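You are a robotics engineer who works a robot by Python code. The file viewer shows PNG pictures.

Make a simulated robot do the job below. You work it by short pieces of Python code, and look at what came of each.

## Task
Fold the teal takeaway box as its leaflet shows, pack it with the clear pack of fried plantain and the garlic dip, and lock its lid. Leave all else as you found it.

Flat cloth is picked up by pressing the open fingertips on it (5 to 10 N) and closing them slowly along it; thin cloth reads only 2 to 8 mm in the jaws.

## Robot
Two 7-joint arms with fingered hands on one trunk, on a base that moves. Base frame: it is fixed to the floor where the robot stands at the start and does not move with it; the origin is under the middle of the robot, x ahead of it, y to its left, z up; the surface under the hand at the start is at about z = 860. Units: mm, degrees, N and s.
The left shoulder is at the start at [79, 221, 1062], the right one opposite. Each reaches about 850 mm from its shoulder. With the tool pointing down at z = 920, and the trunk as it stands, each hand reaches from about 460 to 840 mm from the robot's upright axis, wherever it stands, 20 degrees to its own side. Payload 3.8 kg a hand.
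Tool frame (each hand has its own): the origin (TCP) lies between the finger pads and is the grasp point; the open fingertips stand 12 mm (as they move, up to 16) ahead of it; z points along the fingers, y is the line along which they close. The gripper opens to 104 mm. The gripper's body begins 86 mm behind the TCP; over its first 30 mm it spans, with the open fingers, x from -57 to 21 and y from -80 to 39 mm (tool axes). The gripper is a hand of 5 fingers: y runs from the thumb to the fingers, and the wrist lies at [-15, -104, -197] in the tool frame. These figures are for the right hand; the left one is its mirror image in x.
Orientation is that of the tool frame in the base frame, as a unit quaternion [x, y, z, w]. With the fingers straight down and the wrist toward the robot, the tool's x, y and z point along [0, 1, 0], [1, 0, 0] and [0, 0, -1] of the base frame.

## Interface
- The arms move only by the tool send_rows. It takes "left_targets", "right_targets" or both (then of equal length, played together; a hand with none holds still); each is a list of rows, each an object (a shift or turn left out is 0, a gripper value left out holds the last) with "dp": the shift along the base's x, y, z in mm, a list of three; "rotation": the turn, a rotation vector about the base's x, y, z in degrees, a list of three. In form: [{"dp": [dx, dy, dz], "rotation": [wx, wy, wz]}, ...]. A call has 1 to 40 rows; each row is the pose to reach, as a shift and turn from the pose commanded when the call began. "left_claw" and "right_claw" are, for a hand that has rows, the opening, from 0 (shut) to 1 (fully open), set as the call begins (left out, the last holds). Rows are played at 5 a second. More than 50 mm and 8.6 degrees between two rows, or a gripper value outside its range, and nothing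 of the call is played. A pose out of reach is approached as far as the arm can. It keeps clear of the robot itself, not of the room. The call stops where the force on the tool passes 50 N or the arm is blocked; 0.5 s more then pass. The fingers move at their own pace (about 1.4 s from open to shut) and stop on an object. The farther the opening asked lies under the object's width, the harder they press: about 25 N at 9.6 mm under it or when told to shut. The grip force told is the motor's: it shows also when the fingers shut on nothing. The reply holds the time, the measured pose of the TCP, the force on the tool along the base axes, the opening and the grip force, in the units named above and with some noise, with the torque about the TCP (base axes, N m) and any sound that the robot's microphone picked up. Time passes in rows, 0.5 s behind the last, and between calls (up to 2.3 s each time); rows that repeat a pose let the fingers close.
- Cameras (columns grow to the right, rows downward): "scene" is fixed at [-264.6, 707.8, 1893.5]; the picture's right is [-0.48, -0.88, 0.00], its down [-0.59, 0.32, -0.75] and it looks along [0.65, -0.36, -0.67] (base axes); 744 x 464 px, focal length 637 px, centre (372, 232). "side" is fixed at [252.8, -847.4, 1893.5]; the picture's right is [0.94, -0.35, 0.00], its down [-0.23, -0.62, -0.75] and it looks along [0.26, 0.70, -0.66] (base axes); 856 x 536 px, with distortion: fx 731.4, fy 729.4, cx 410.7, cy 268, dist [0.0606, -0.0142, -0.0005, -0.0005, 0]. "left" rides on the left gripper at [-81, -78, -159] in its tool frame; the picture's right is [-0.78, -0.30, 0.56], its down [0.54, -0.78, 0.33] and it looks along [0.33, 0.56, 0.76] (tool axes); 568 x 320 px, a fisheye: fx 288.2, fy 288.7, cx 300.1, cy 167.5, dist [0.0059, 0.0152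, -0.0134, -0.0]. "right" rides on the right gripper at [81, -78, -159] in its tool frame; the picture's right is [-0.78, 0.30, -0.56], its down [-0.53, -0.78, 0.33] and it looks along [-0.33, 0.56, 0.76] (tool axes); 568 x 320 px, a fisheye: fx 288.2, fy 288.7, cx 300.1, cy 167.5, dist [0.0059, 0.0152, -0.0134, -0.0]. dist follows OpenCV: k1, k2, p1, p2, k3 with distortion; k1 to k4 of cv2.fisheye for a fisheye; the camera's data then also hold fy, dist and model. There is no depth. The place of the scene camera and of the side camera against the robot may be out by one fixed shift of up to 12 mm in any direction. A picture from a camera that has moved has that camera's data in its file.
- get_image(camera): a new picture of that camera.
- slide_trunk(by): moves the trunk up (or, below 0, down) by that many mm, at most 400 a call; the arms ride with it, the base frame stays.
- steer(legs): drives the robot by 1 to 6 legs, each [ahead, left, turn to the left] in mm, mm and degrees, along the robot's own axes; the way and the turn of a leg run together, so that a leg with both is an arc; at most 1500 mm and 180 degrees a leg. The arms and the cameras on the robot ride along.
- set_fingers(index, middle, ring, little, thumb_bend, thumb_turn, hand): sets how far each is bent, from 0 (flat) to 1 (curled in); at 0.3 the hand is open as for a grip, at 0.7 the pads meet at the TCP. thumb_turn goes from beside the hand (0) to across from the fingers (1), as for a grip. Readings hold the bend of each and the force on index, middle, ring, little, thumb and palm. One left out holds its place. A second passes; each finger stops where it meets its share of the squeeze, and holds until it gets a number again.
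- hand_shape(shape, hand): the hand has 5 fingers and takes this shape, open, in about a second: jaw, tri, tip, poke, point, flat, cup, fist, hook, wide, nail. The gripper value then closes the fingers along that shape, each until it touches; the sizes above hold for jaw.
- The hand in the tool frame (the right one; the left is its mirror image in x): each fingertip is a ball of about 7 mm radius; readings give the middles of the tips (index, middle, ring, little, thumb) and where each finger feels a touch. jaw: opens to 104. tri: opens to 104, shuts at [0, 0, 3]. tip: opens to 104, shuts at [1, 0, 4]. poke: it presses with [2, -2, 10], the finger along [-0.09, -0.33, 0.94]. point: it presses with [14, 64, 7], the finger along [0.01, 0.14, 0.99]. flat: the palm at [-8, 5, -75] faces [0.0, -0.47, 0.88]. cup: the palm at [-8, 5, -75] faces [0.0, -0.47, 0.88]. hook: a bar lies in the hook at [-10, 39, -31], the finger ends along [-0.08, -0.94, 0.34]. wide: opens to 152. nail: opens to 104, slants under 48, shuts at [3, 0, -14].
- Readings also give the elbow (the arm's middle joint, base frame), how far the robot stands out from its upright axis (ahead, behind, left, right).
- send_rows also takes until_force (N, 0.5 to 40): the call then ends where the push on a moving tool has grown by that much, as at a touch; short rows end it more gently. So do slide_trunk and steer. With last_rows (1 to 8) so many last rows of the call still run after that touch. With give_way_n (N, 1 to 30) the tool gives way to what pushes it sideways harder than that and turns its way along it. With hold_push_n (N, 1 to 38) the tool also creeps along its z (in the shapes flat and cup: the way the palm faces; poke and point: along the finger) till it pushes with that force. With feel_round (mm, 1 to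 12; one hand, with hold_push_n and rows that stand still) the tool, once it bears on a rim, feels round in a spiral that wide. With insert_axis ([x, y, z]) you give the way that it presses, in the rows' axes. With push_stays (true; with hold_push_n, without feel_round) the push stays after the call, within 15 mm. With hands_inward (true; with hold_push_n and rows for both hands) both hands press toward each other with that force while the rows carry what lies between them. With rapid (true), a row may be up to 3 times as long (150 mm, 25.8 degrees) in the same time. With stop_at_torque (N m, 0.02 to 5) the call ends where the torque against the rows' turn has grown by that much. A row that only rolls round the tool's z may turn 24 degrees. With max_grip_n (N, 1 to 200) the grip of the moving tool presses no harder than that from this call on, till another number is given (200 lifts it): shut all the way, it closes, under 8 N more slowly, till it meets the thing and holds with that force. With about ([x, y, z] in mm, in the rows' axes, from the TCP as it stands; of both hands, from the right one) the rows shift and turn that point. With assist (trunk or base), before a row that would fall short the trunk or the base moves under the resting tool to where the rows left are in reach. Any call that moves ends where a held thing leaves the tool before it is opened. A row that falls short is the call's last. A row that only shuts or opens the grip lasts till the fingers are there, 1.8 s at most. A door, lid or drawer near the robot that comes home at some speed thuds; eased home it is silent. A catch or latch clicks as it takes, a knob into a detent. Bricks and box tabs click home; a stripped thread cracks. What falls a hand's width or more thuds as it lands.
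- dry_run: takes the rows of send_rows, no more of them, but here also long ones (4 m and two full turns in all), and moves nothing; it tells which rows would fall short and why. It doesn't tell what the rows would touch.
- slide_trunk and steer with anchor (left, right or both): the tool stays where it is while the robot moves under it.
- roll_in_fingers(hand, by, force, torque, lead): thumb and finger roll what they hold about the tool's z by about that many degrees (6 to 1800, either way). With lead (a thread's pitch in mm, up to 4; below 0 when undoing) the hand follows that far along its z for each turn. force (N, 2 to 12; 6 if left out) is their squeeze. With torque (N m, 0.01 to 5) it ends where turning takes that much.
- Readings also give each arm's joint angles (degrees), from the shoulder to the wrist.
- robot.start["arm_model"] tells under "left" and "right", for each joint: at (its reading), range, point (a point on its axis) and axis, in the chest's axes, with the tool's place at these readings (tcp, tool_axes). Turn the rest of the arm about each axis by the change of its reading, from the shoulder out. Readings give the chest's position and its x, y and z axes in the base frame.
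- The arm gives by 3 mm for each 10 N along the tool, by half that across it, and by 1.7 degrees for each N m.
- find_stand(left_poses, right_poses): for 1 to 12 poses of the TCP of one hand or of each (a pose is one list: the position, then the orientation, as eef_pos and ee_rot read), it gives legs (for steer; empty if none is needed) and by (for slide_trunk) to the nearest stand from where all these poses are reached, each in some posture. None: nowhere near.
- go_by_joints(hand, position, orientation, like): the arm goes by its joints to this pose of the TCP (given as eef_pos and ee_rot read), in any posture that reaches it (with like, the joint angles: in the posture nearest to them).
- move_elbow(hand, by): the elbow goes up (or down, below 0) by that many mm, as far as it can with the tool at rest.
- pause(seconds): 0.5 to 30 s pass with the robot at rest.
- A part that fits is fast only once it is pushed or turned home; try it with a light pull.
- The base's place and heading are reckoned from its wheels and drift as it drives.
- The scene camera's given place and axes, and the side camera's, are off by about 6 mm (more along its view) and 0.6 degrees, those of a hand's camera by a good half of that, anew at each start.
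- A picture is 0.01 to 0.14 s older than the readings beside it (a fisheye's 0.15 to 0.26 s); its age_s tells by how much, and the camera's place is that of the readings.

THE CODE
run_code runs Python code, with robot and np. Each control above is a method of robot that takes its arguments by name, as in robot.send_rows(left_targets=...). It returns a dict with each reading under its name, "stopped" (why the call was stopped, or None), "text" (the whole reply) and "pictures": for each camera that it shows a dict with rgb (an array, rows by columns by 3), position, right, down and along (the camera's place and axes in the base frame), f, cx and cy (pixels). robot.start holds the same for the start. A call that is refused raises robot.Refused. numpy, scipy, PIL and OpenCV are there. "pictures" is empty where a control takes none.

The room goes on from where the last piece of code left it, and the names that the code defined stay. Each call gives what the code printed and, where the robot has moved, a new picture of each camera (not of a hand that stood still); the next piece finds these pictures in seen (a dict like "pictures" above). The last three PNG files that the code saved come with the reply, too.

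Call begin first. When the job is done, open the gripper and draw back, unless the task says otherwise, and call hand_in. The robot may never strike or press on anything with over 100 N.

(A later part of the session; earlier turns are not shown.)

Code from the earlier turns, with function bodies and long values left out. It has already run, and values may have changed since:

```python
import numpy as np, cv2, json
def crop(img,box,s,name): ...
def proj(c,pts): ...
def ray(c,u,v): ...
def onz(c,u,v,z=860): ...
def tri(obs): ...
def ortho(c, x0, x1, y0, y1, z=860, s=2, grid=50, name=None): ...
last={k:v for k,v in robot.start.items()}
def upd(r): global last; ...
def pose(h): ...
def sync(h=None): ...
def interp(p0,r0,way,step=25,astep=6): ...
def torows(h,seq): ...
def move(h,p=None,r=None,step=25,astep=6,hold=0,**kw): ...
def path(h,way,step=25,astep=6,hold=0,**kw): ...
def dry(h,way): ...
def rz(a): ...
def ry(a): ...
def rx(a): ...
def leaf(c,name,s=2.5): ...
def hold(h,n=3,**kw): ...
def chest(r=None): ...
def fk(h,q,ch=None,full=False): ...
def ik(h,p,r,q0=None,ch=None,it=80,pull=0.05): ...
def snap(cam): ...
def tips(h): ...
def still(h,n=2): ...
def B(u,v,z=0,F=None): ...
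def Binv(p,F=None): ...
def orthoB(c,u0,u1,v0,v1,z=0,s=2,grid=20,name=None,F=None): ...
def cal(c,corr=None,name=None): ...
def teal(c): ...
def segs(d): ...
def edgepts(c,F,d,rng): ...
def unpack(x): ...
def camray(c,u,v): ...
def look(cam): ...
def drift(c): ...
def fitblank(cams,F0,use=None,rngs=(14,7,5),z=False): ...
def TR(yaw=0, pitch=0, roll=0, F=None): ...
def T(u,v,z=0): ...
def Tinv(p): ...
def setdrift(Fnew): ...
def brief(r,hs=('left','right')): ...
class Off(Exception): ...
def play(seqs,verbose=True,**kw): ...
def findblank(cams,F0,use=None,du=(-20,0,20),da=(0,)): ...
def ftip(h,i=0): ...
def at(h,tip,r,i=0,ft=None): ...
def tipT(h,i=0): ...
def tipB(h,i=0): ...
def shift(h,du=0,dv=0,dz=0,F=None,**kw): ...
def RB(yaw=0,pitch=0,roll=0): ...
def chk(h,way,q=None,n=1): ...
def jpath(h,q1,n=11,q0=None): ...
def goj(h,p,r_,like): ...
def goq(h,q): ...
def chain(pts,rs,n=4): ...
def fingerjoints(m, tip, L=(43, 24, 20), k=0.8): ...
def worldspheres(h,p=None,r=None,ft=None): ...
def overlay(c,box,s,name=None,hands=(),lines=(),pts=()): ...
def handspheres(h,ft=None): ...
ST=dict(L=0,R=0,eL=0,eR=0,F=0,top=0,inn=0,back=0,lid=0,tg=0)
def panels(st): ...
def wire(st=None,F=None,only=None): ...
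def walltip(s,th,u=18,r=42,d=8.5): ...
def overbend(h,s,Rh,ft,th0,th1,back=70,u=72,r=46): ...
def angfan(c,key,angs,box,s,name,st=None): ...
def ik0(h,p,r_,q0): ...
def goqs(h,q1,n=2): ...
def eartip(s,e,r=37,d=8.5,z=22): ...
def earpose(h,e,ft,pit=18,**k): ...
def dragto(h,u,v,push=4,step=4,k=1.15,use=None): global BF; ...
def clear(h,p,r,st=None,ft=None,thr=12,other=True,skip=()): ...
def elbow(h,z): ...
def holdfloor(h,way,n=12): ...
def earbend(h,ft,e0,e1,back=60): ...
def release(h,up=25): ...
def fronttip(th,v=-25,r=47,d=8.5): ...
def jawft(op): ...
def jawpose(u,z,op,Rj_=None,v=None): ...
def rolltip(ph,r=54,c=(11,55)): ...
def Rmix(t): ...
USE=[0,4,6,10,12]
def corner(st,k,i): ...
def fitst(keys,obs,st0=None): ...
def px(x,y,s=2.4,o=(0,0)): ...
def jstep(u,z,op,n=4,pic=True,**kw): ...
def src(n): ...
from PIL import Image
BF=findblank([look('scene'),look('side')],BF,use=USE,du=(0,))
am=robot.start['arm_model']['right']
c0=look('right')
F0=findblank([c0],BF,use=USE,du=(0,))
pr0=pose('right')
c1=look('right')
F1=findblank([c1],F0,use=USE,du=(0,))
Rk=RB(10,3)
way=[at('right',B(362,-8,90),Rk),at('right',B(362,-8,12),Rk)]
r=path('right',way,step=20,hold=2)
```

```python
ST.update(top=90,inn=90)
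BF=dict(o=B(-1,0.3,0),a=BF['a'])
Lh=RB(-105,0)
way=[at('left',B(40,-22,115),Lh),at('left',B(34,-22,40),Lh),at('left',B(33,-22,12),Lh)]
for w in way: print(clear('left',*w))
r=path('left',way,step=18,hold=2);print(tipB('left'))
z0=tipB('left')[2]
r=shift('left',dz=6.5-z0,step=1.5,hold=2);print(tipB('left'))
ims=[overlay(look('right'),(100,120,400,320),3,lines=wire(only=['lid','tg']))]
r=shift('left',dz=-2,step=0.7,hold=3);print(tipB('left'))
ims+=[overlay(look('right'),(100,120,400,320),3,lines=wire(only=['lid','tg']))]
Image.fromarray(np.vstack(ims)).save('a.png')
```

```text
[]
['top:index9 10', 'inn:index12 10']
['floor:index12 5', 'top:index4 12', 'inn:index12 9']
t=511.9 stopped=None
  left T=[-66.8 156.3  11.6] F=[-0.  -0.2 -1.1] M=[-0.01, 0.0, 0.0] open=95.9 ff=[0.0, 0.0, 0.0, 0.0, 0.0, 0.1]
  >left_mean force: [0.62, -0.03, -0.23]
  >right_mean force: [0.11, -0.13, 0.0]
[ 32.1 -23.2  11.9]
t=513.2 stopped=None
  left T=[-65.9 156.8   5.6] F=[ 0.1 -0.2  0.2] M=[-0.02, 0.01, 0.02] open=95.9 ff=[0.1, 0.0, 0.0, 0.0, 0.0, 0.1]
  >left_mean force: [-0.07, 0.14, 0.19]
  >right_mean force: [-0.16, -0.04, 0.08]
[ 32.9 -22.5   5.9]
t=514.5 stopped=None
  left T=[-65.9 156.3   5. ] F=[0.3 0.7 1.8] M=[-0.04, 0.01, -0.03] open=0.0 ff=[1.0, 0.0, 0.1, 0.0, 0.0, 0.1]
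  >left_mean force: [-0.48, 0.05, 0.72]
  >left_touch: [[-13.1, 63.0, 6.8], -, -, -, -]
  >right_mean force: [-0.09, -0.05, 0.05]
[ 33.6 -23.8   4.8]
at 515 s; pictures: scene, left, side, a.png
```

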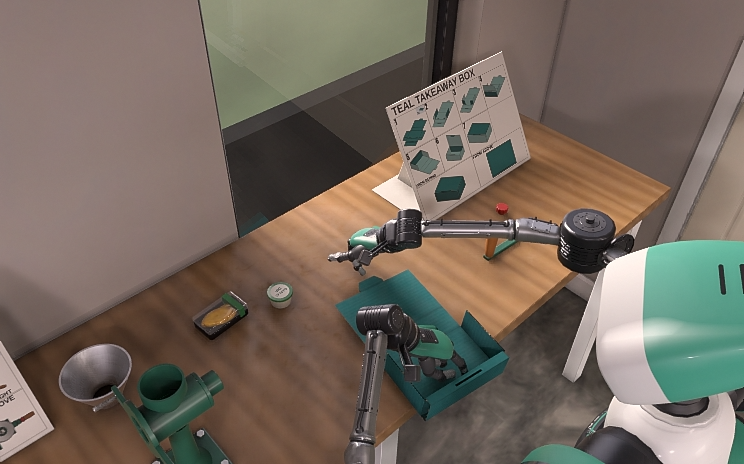

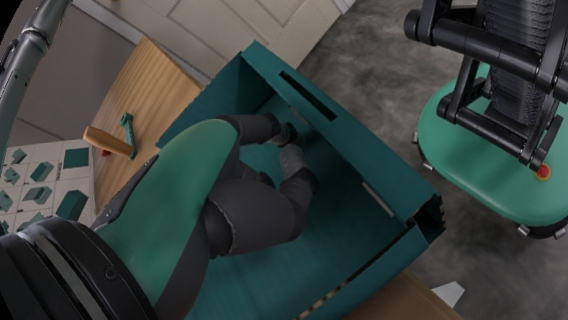

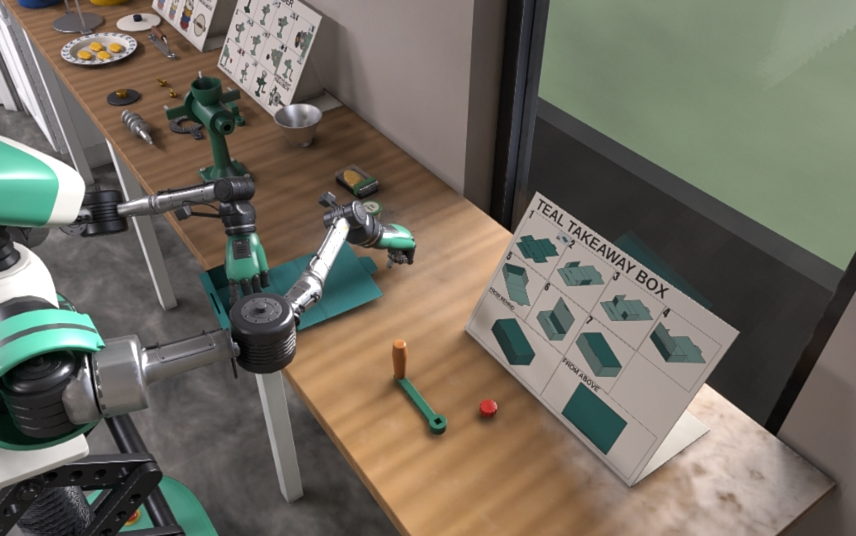

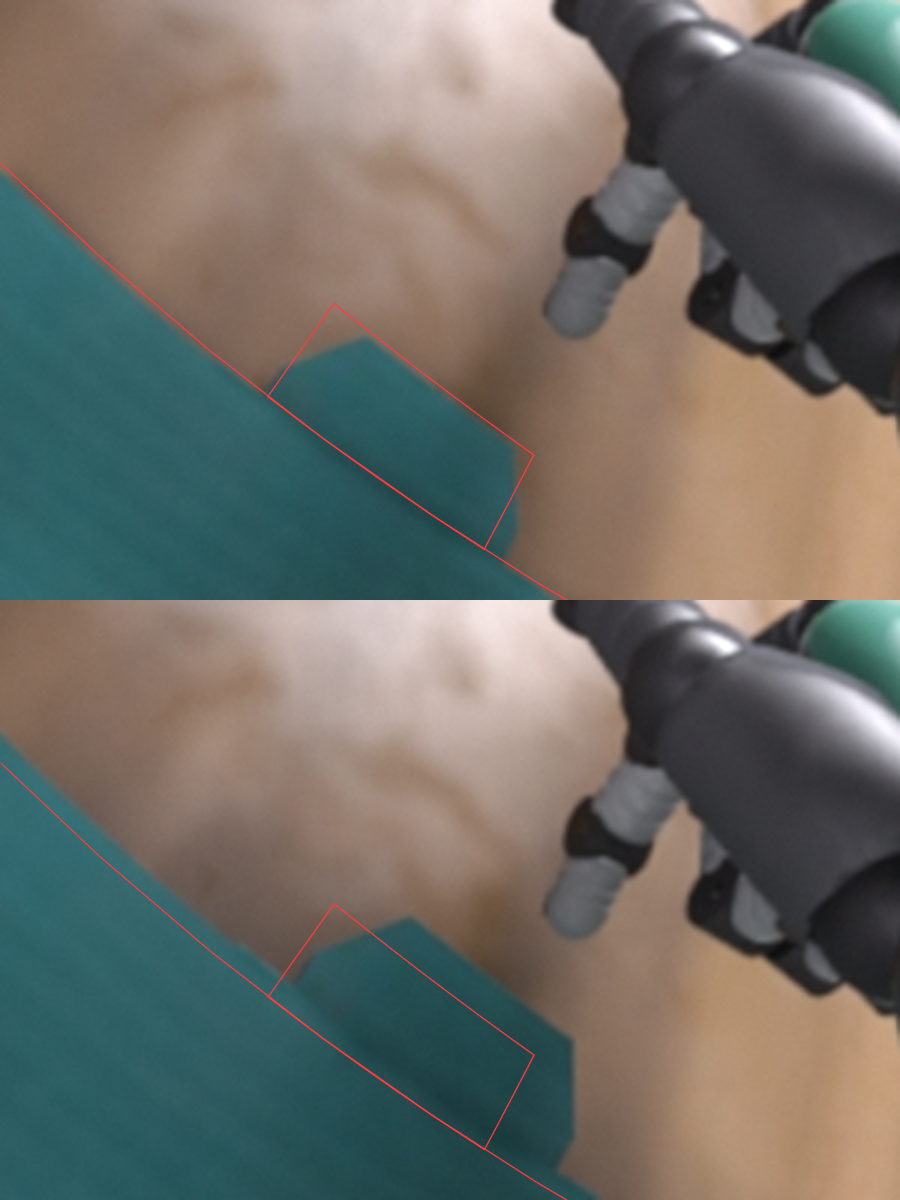

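```python
c=look('right')
def pxc(x,y,s,o): return ((x+0.5)/s-0.5+o[0],(y+0.5)/s-0.5+o[1])
P0=[Binv(onz(c,*pxc(x,y,3,(100,120)),z=BF['o'][2])) for x,y in((366,338),(514,452),(283,372),(517,525))]
print(np.array(P0))
for z in (5,10,15,20,25,30):
    P=[Binv(onz(c,*pxc(x,y,3,(100,120)),z=BF['o'][2]+z)) for x,y in((412,318),(572,440))]
    print(z,np.array(P).round(1).tolist())
print(tipB('right'))
```

```text
[[332.4  17.5   0. ]
 [331.8 -22.6   0. ]
 [315.9  27.3   0. ]
 [318.5 -31.1   0. ]]
5 [[340.2, 12.9, 5.0], [340.1, -31.3, 5.0]]
10 [[337.9, 13.9, 10.0], [337.8, -28.9, 10.0]]
15 [[335.7, 15.0, 15.0], [335.6, -26.4, 15.0]]
20 [[333.5, 16.0, 20.0], [333.4, -24.0, 20.0]]
25 [[331.3, 17.0, 25.0], [331.2, -21.6, 25.0]]
30 [[329.0, 18.1, 30.0], [328.9, -19.2, 30.0]]
[362.4  -9.6  14.4]
at 515 s; pictures: none, as the robot has not moved
```

```python
def goto_tip(h,tip,R,i=0,n=2,step=6,**kw):
    # move, then correct by the measured tip
    r=move(h,*at(h,tip,R,i=i),step=step,hold=2,**kw)
    return r
off=np.array([0.4,-1.6,2.4])  # measured minus commanded for this arm out there
r=goto_tip('right',B(345,-9,6),Rk);print(tipB('right'))
r=goto_tip('right',B(324,-9,6),Rk,step=4);print(tipB('right'))
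ims=[overlay(look('right'),(100,120,400,320),3)]
r=shift('left',dz=5,step=0.8,hold=2);print(tipB('left'))
ims+=[overlay(look('right'),(100,120,400,320),3)]
Image.fromarray(np.vstack(ims)).save('a.png')
```

```text
t=515.8 stopped=None
  right T=[212.4  65.1   4. ] F=[0.5 0.3 0.5] M=[0.01, -0.02, -0.01] open=63.2 ff=[0.1, 0.0, 0.0, 0.0, 0.0, 0.1]
  >left_mean force: [0.02, 0.59, 0.66]
  >left_touch: [[-13.6, 63.2, 6.0], -, -, -, -]
  >right_mean force: [-0.35, 0.09, -0.32]
[344.6 -10.    8.7]
t=517.5 stopped=None
  right T=[191.2  67.8   2.3] F=[-0.7  0.3  0.1] M=[-0.02, 0.0, -0.02] open=62.9 ff=[0.1, 0.0, 0.1, 0.0, 0.0, 0.1]
  >left_mean force: [-0.24, -0.34, 0.85]
  >left_touch: [[-13.2, 62.1, 5.7], -, -, -, -]
  >right_mean force: [-0.02, 0.01, 0.28]
[322.7 -10.    8.6]
t=519.4 stopped=None
  left T=[-66.7 157.    9.4] F=[ 0.2 -0.3 -0.3] M=[-0.03, -0.01, 0.04] open=0.0 ff=[0.0, 0.0, 0.0, 0.0, 0.0, 0.1]
  >left_mean force: [-0.06, -0.07, -0.05]
  >right_mean force: [0.1, -0.33, -0.08]
[ 32.6 -23.7   9.1]
at 519 s; pictures: scene, right, left, side, a.png
```

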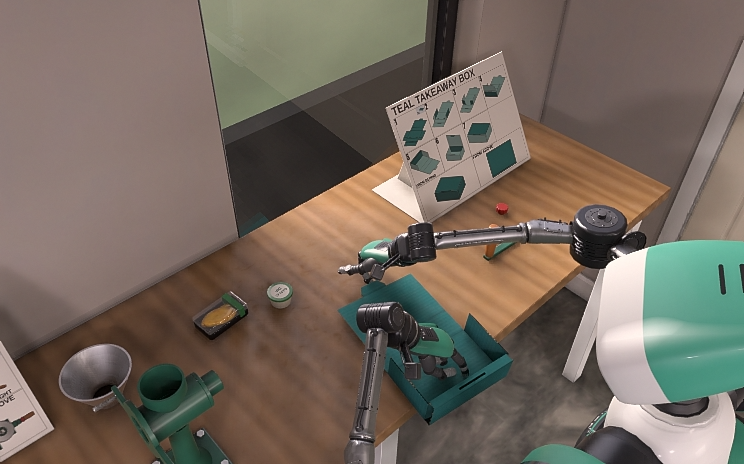

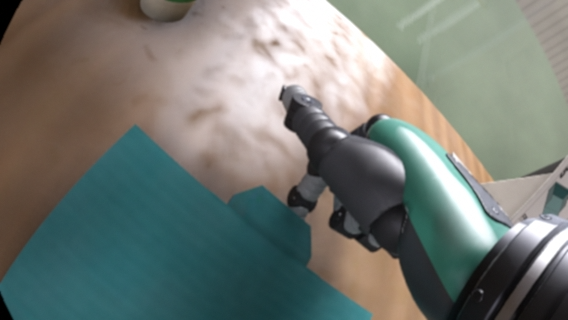

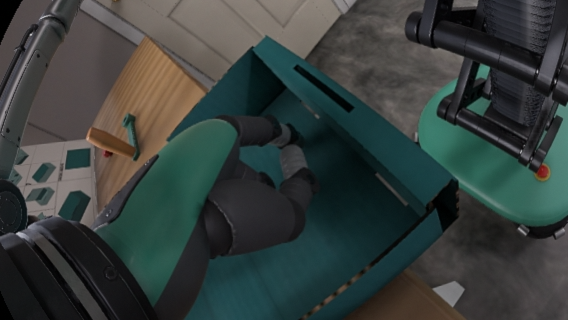

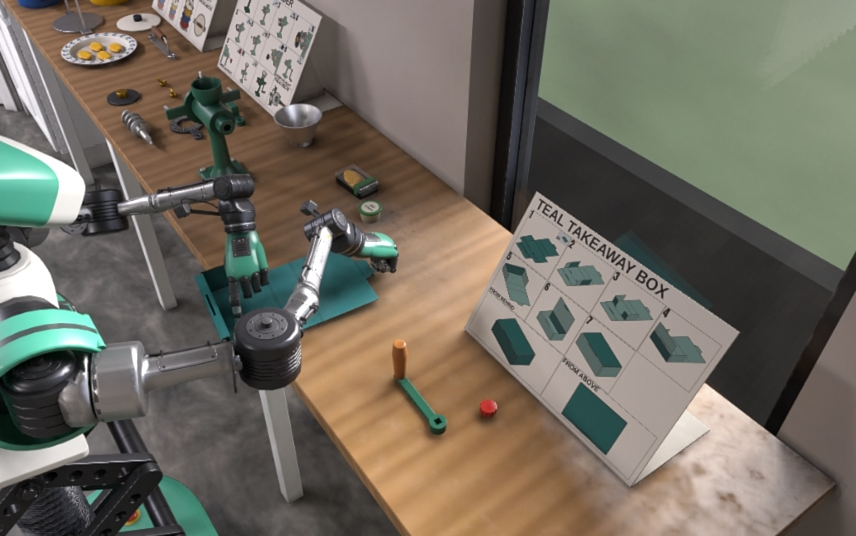

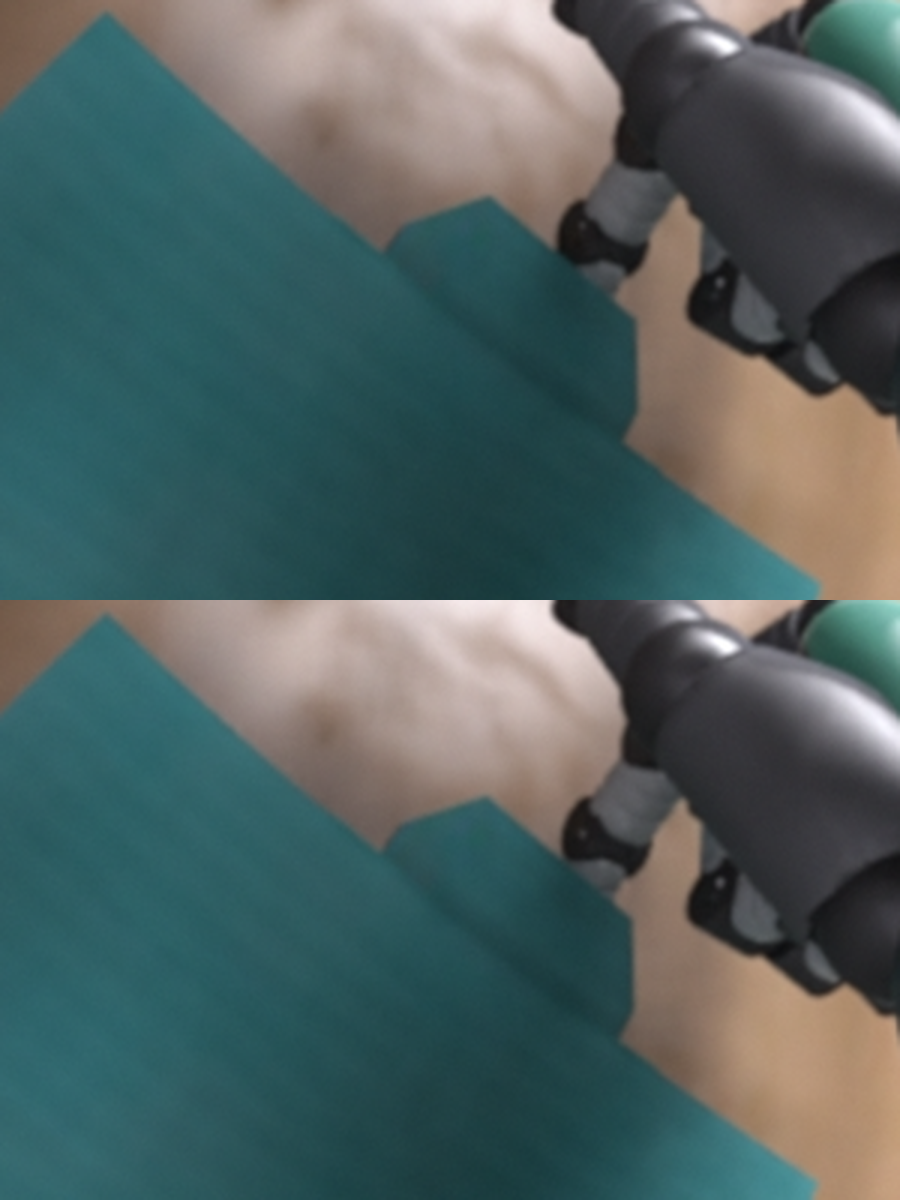

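```python
c=look('right')
for z in (14,17,20,23):
    P=np.array([Binv(onz(c,*pxc(x,y,3,(100,120)),z=BF['o'][2]+z)) for x,y in((107,13),(818,583),(383,250),(621,440),(487,196),(632,318))])
    print(z,P[:,:2].round(1).tolist(),np.linalg.norm(P[0]-P[1]))
print(tipB('right'))
cs=look('scene');overlay(cs,(320,250,530,440),5,'a.png',lines=wire(only=['top','L','R','lid']));
overlay(look('left'),(130,10,480,320),3,'b.png',lines=wire(only=['top','L','R']));
```

```text
14 [[299.0, 94.2], [298.3, -100.0], [300.3, 26.5], [299.5, -34.7], [324.4, 15.9], [324.3, -24.8]] 194.19838637794857
17 [[297.6, 93.1], [296.8, -97.0], [298.8, 26.9], [298.0, -33.0], [322.4, 16.5], [322.3, -23.4]] 190.13511720902156
20 [[296.1, 92.1], [295.4, -94.0], [297.3, 27.2], [296.6, -31.3], [320.4, 17.1], [320.3, -21.9]] 186.07184804009458
23 [[294.6, 91.1], [293.9, -90.9], [295.8, 27.6], [295.1, -29.7], [318.4, 17.7], [318.3, -20.5]] 182.00857887116743
[322.5 -10.    6.5]
at 519 s; pictures: a.png, b.png
```

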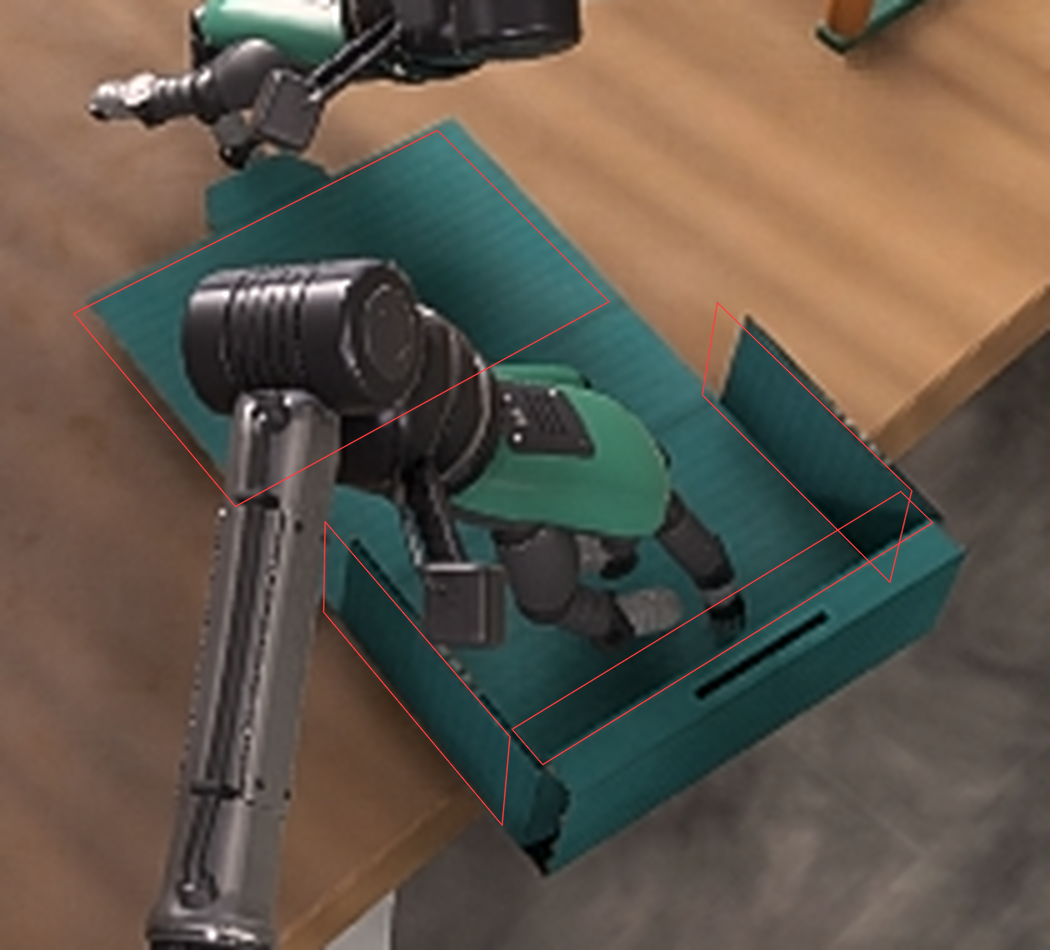

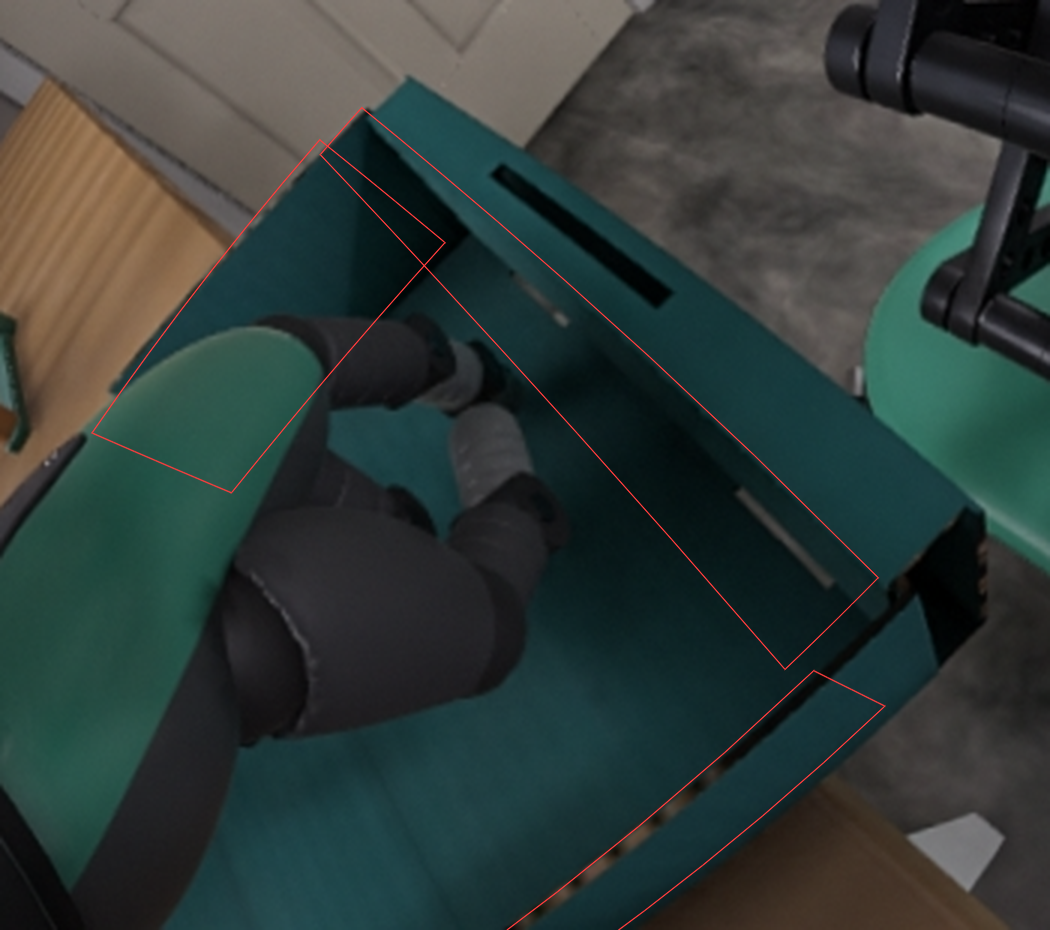

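```python
BF=dict(o=B(-11.7,-2.5,0),a=BF['a']-0.2)
r=shift('left',dz=-6,step=0.8,hold=3);print(tipB('left'))
def tongue(c,ptsx,s=3,o=(100,120),zs=(15,20,25,30,35)):
    for z in zs:
        P=np.array([Binv(onz(c,*pxc(x,y,s,o),z=BF['o'][2]+z)) for x,y in ptsx]);print(z,P[:,:2].round(1).tolist(),round(np.linalg.norm(P[0]-P[1]),1))
c=look('right')
fan=[[B(310*np.cos(t)+62*(1-np.cos(t)),v,248*np.sin(t)) for v in(-96,96)] for t in np.radians([0,4,8,12])]
overlay(c,(0,80,400,320),2.8,'a.png',lines=fan);
```

```text
t=521.7 stopped=None
  left T=[-66.9 155.7   3.8] F=[-0.  -0.2  0.6] M=[-0.09, 0.0, -0.01] open=0.0 ff=[0.6, 0.0, 0.1, 0.0, 0.0, 0.0]
  >left_mean force: [0.09, -0.06, 0.61]
  >left_touch: [[-13.8, 63.2, 5.8], -, -, -, -]
  >right_mean force: [-0.01, 0.17, -0.46]
[ 43.4 -21.9   3.7]
at 522 s; pictures: scene, left, side, a.png
```

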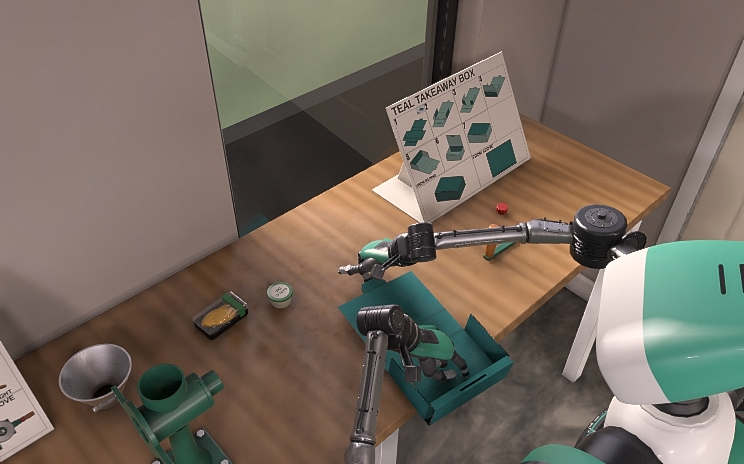

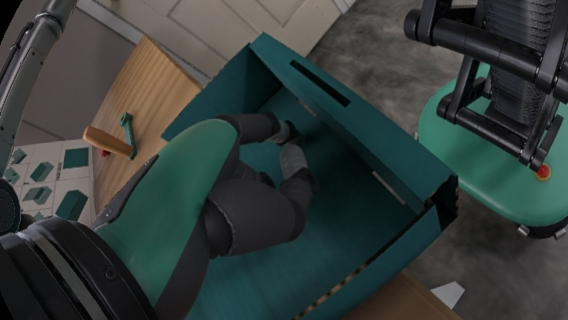

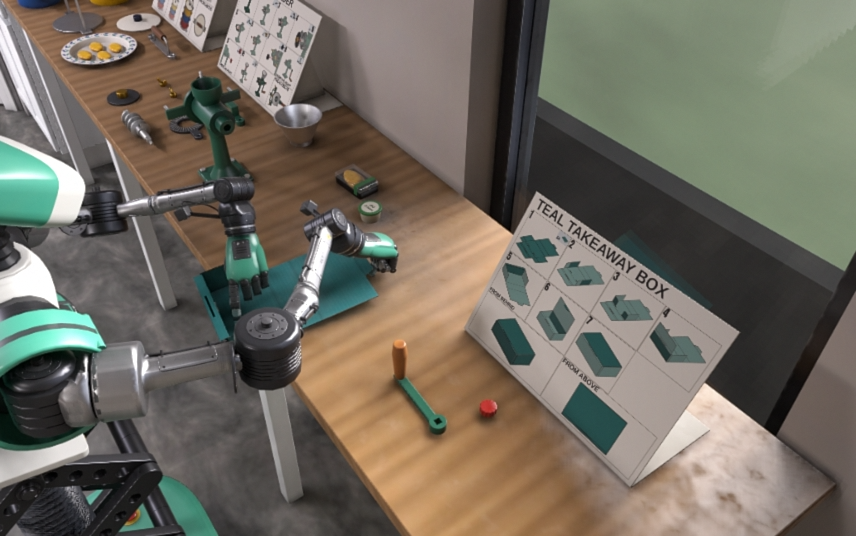

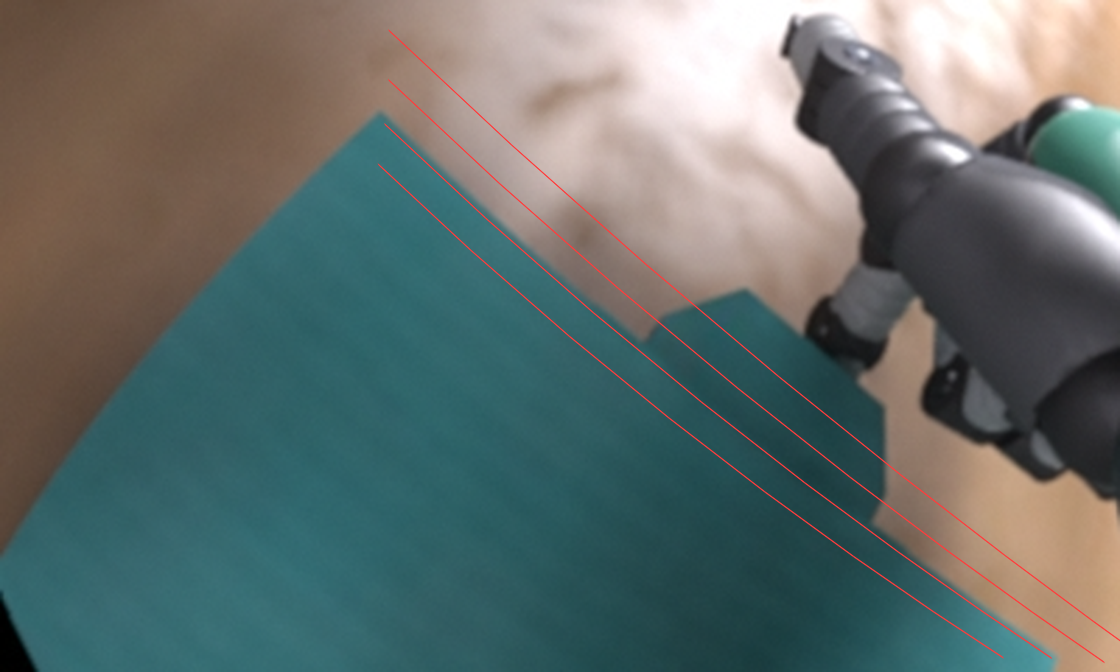

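```python
S,lab=worldspheres('right');C=Binv(S[:,:3])
for k in('index','middle'):print(k,np.c_[C[lab==k],S[lab==k,3]][4:].round(0).tolist())
r=shift('left',dz=-1.6,step=0.8,hold=3);print(tipB('left'))
ims=[overlay(look('right'),(100,80,400,320),2.5,lines=fan)]
r=shift('right',du=-6,dv=-1,F=BF,step=3,hold=3);print(tipB('right'))
ims+=[overlay(look('right'),(100,80,400,320),2.5,lines=fan)]
Image.fromarray(np.hstack(ims)).save('a.png')
```

```text
index [[363.0, -0.0, 38.0, 10.0], [360.0, -1.0, 33.0, 9.0], [357.0, -1.0, 27.0, 9.0], [354.0, -2.0, 22.0, 9.0], [351.0, -3.0, 17.0, 8.0], [347.0, -4.0, 15.0, 8.0], [343.0, -5.0, 12.0, 8.0], [338.0, -5.0, 9.0, 7.0], [334.0, -6.0, 6.0, 7.0]]
middle [[363.0, -18.0, 37.0, 10.0], [357.0, -19.0, 38.0, 9.0], [351.0, -20.0, 39.0, 9.0], [345.0, -21.0, 39.0, 9.0], [339.0, -22.0, 40.0, 8.0], [338.0, -23.0, 44.0, 8.0], [337.0, -23.0, 49.0, 8.0], [336.0, -23.0, 54.0, 7.0], [334.0, -23.0, 59.0, 7.0]]
t=523.0 stopped=None
  left T=[-66.6 156.    2.6] F=[-0.4  0.8  0.2] M=[0.0, -0.04, -0.04] open=0.0 ff=[0.6, 0.0, 0.1, 0.1, 0.1, 0.1]
  >left_mean force: [0.06, -0.32, 0.7]
  >left_touch: [[-12.4, 62.3, 6.1], -, -, -, -]
  >right_mean force: [0.08, -0.14, -0.07]
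[ 44.  -20.1   2.5]
t=524.9 stopped=None
  right T=[184.8  68.9   3.4] F=[-0.9 -0.1  0.4] M=[0.01, 0.02, 0.01] open=63.3 ff=[0.0, 0.1, 0.0, 0.1, 0.0, 0.0]
  >left_mean force: [-0.57, 0.02, 1.23]
  >left_touch: [[-12.2, 62.0, 5.8], -, -, -, -]
  >right_mean force: [0.46, 0.03, 0.1]
[327.6  -6.2   7.7]
at 525 s; pictures: scene, right, side, a.png
```

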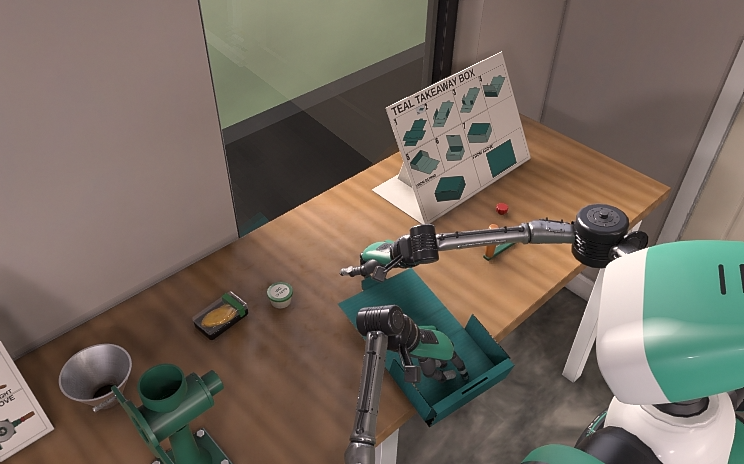

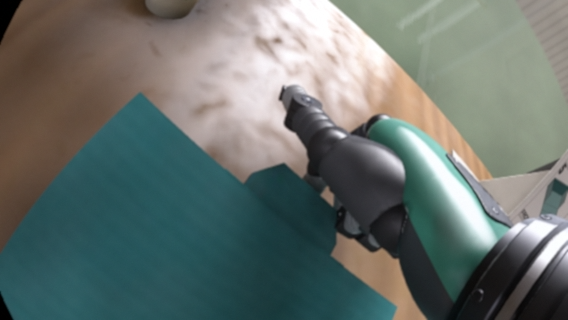

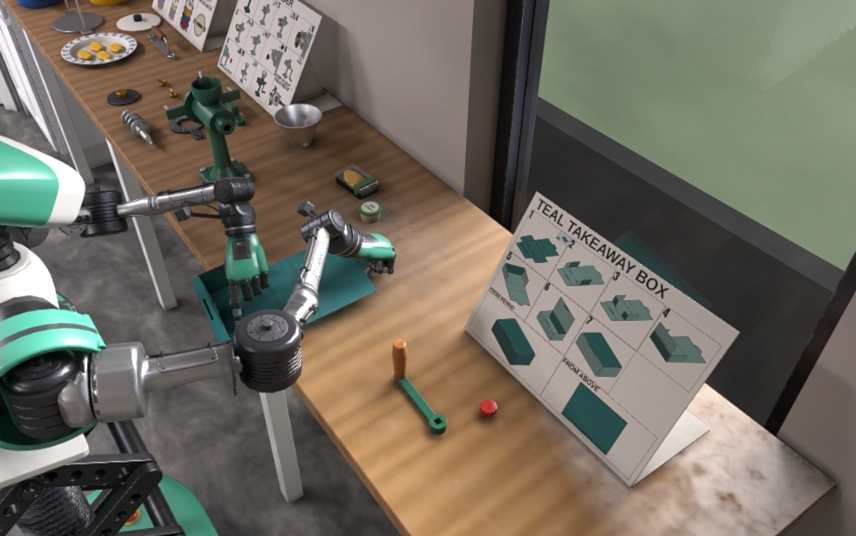

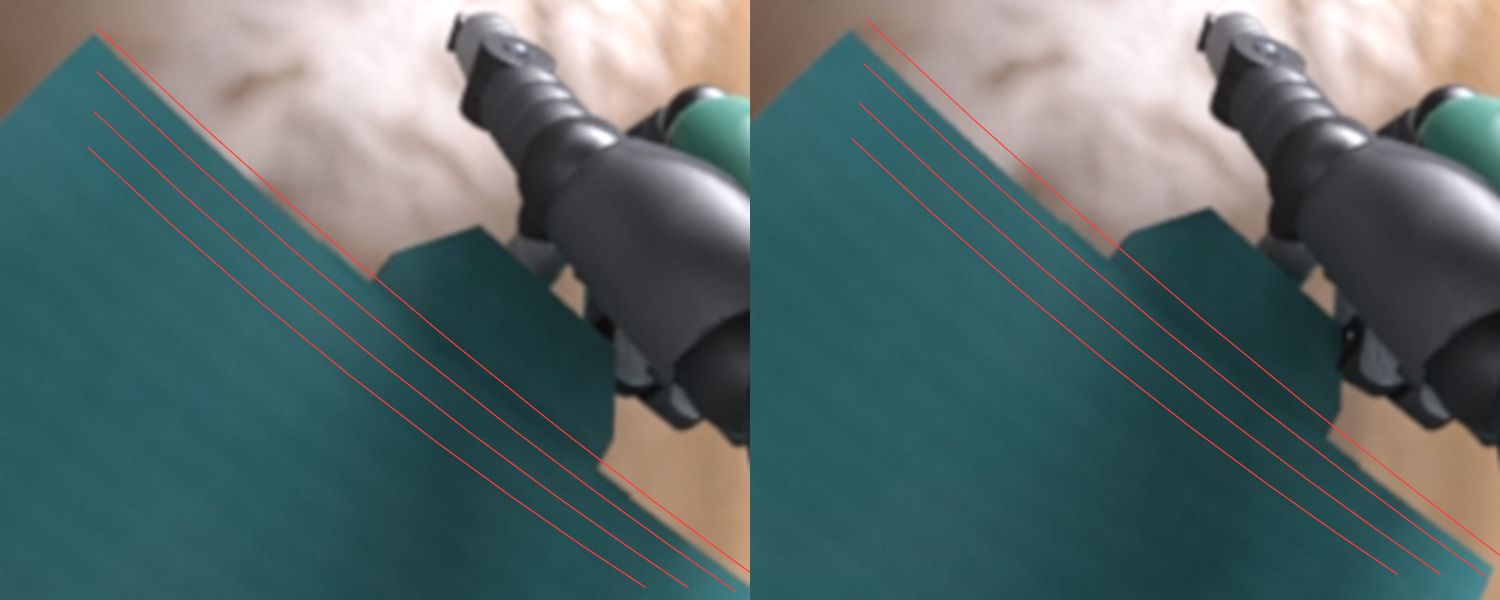

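```python
tongue(look('right'),((102,31),(740,567),(358,258),(577,440)),2.5,(100,80),zs=(35,40,45,50))
r=shift('left',dz=1.0,step=0.5,hold=3);print(tipB('left'))
overlay(look('right'),(100,80,420,320),3,'a.png',lines=fan);
```

```text
35 [[310.9, 103.1], [310.3, -96.0], [311.7, 32.4], [311.2, -31.2]] 199.1
40 [[307.8, 100.9], [307.3, -90.2], [308.6, 33.0], [308.2, -28.0]] 191.1
45 [[304.8, 98.7], [304.3, -84.4], [305.6, 33.7], [305.1, -24.8]] 183.0
50 [[301.8, 96.4], [301.3, -78.6], [302.5, 34.3], [302.1, -21.6]] 175.0
t=526.1 stopped=None
  left T=[-66.4 156.3   3.9] F=[-0.3 -0.3  0.9] M=[-0.04, 0.02, 0.01] open=96.2 ff=[0.6, 0.1, 0.0, 0.0, 0.0, 0.0]
  >left_mean force: [-0.4, 0.25, 0.24]
  >left_touch: [[-13.8, 62.0, 6.4], -, -, -, -]
  >right_mean force: [0.53, -0.13, 0.19]
[ 44.5 -20.5   4.1]
at 526 s; pictures: scene, left, side, a.png
```

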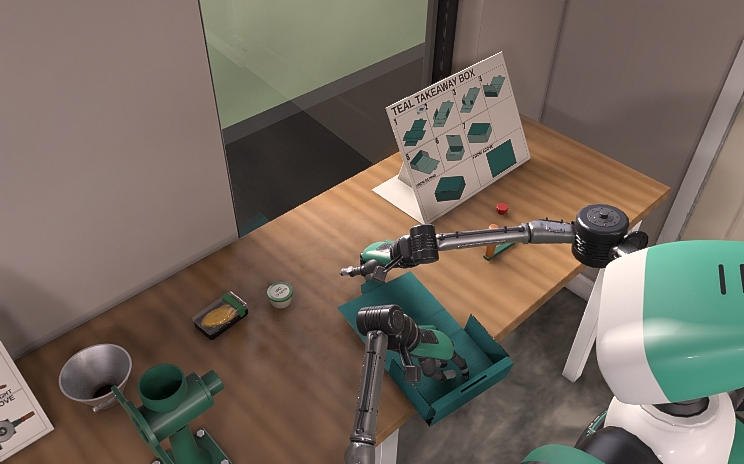

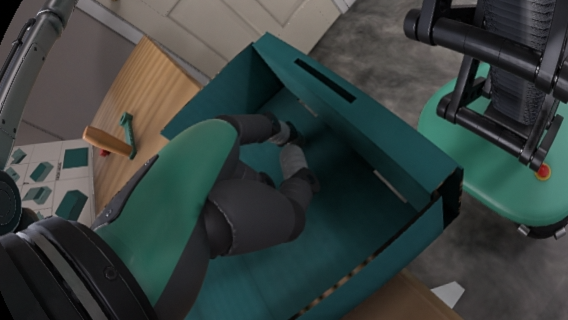

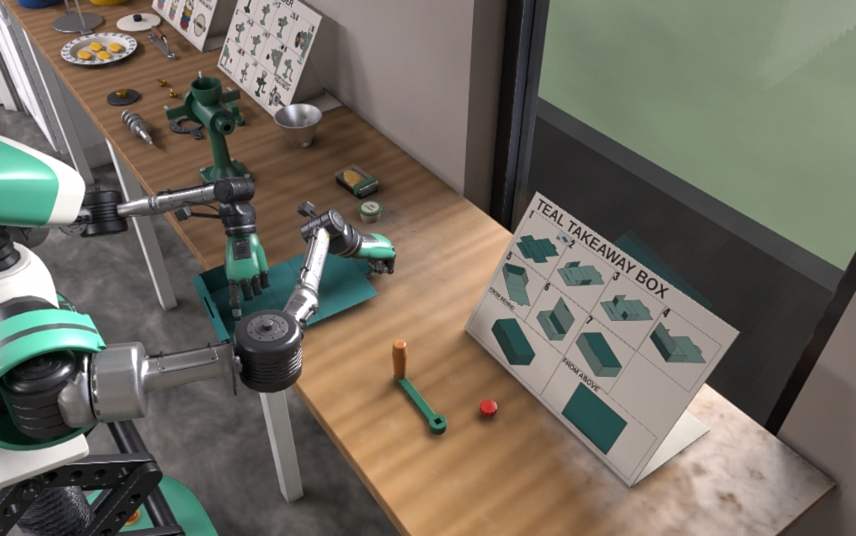

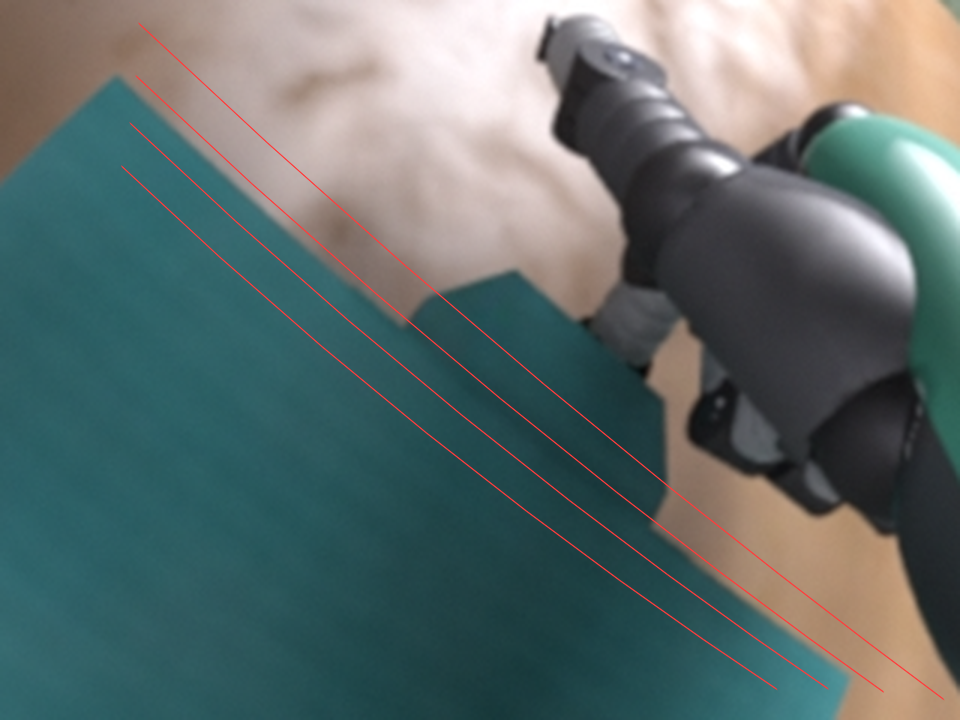

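```python
tongue(look('right'),((118,73),(851,678),(405,325),(652,526)),3,(100,80),zs=(22,26,30))
r=shift('right',du=-3.5,dv=3,F=BF,step=2,hold=2);print(tipB('right'))
r=shift('left',dz=5,step=0.8,hold=1);print(tipB('left'))
Lh2=RB(-45,0)
way=[at('left',B(48,-20,40),Lh),at('left',B(55,-10,115),Lh),at('left',B(160,45,115),RB(-70,0)),at('left',B(272,50,60),Lh2),at('left',B(272,50,30),Lh2)]
ok=True
for w in way:
    cl=clear('left',*w);print(cl);ik0('left',*w,last['left_joint angles'])
print(clear('left',*at('left',B(272,50,6),Lh2),other=worldspheres('right',*at('right',B(303,0,18),Rk))[0],thr=25))
overlay(look('right'),(100,80,420,320),3,'a.png',lines=fan);
```

```text
22 [[312.6, 103.5], [312.7, -97.9], [313.8, 32.6], [313.7, -30.5]] 201.3
26 [[310.4, 101.8], [310.5, -93.6], [311.5, 33.1], [311.4, -28.3]] 195.4
30 [[308.2, 100.2], [308.2, -89.3], [309.2, 33.5], [309.1, -26.0]] 189.6
t=527.3 stopped=None
  right T=[181.7  71.5   4.3] F=[ 0.2 -0.5  0.3] M=[-0.03, -0.03, -0.02] open=63.3 ff=[0.0, 0.0, 0.0, 0.0, 0.0, 0.0]
  >left_mean force: [-0.29, 0.06, 0.58]
  >left_touch: [[-13.4, 61.4, 6.4], -, -, -, -]
  >right_mean force: [0.04, -0.15, -0.04]
[324.2  -4.1   8.6]
t=529.1 stopped=None
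  left T=[-66.  156.5   9.1] F=[-0.2 -0.1  0.7] M=[-0.02, -0.02, -0.01] open=95.9 ff=[0.0, 0.1, 0.0, 0.1, 0.0, 0.1]
[ 45.8 -20.6   8.9]
[]
[ 64.1  30.  -46.7 101.8  92.9 -94.7 -52.1] 0.0 0.0 elbow [-210.6  471.3  108.2]
[]
[  72.4   27.9  -43.    99.    98.5 -101.2  -47.7] 0.0 0.0 elbow [-188.8  462.9  141.1]
['HAND:palm40 12']
[ 71.3  35.6 -39.8  97.3  86.9 -90.5 -28.8] 0.0 0.0 elbow [-206.9  498.7  147. ]
['HAND:palm1 -2']
[ 71.1  29.2 -45.5  86.4  68.3 -78.2 -12.6] 0.0 0.0 elbow [-193.6  468.   136.1]
[]
[ 67.9  29.4 -46.   86.3  66.8 -75.3 -13.9] 0.0 0.0 elbow [-200.6  468.8  123. ]
['lid:index12 -1', 'TABLE:index12 1']
at 529 s; pictures: scene, right, left, side, a.png
```

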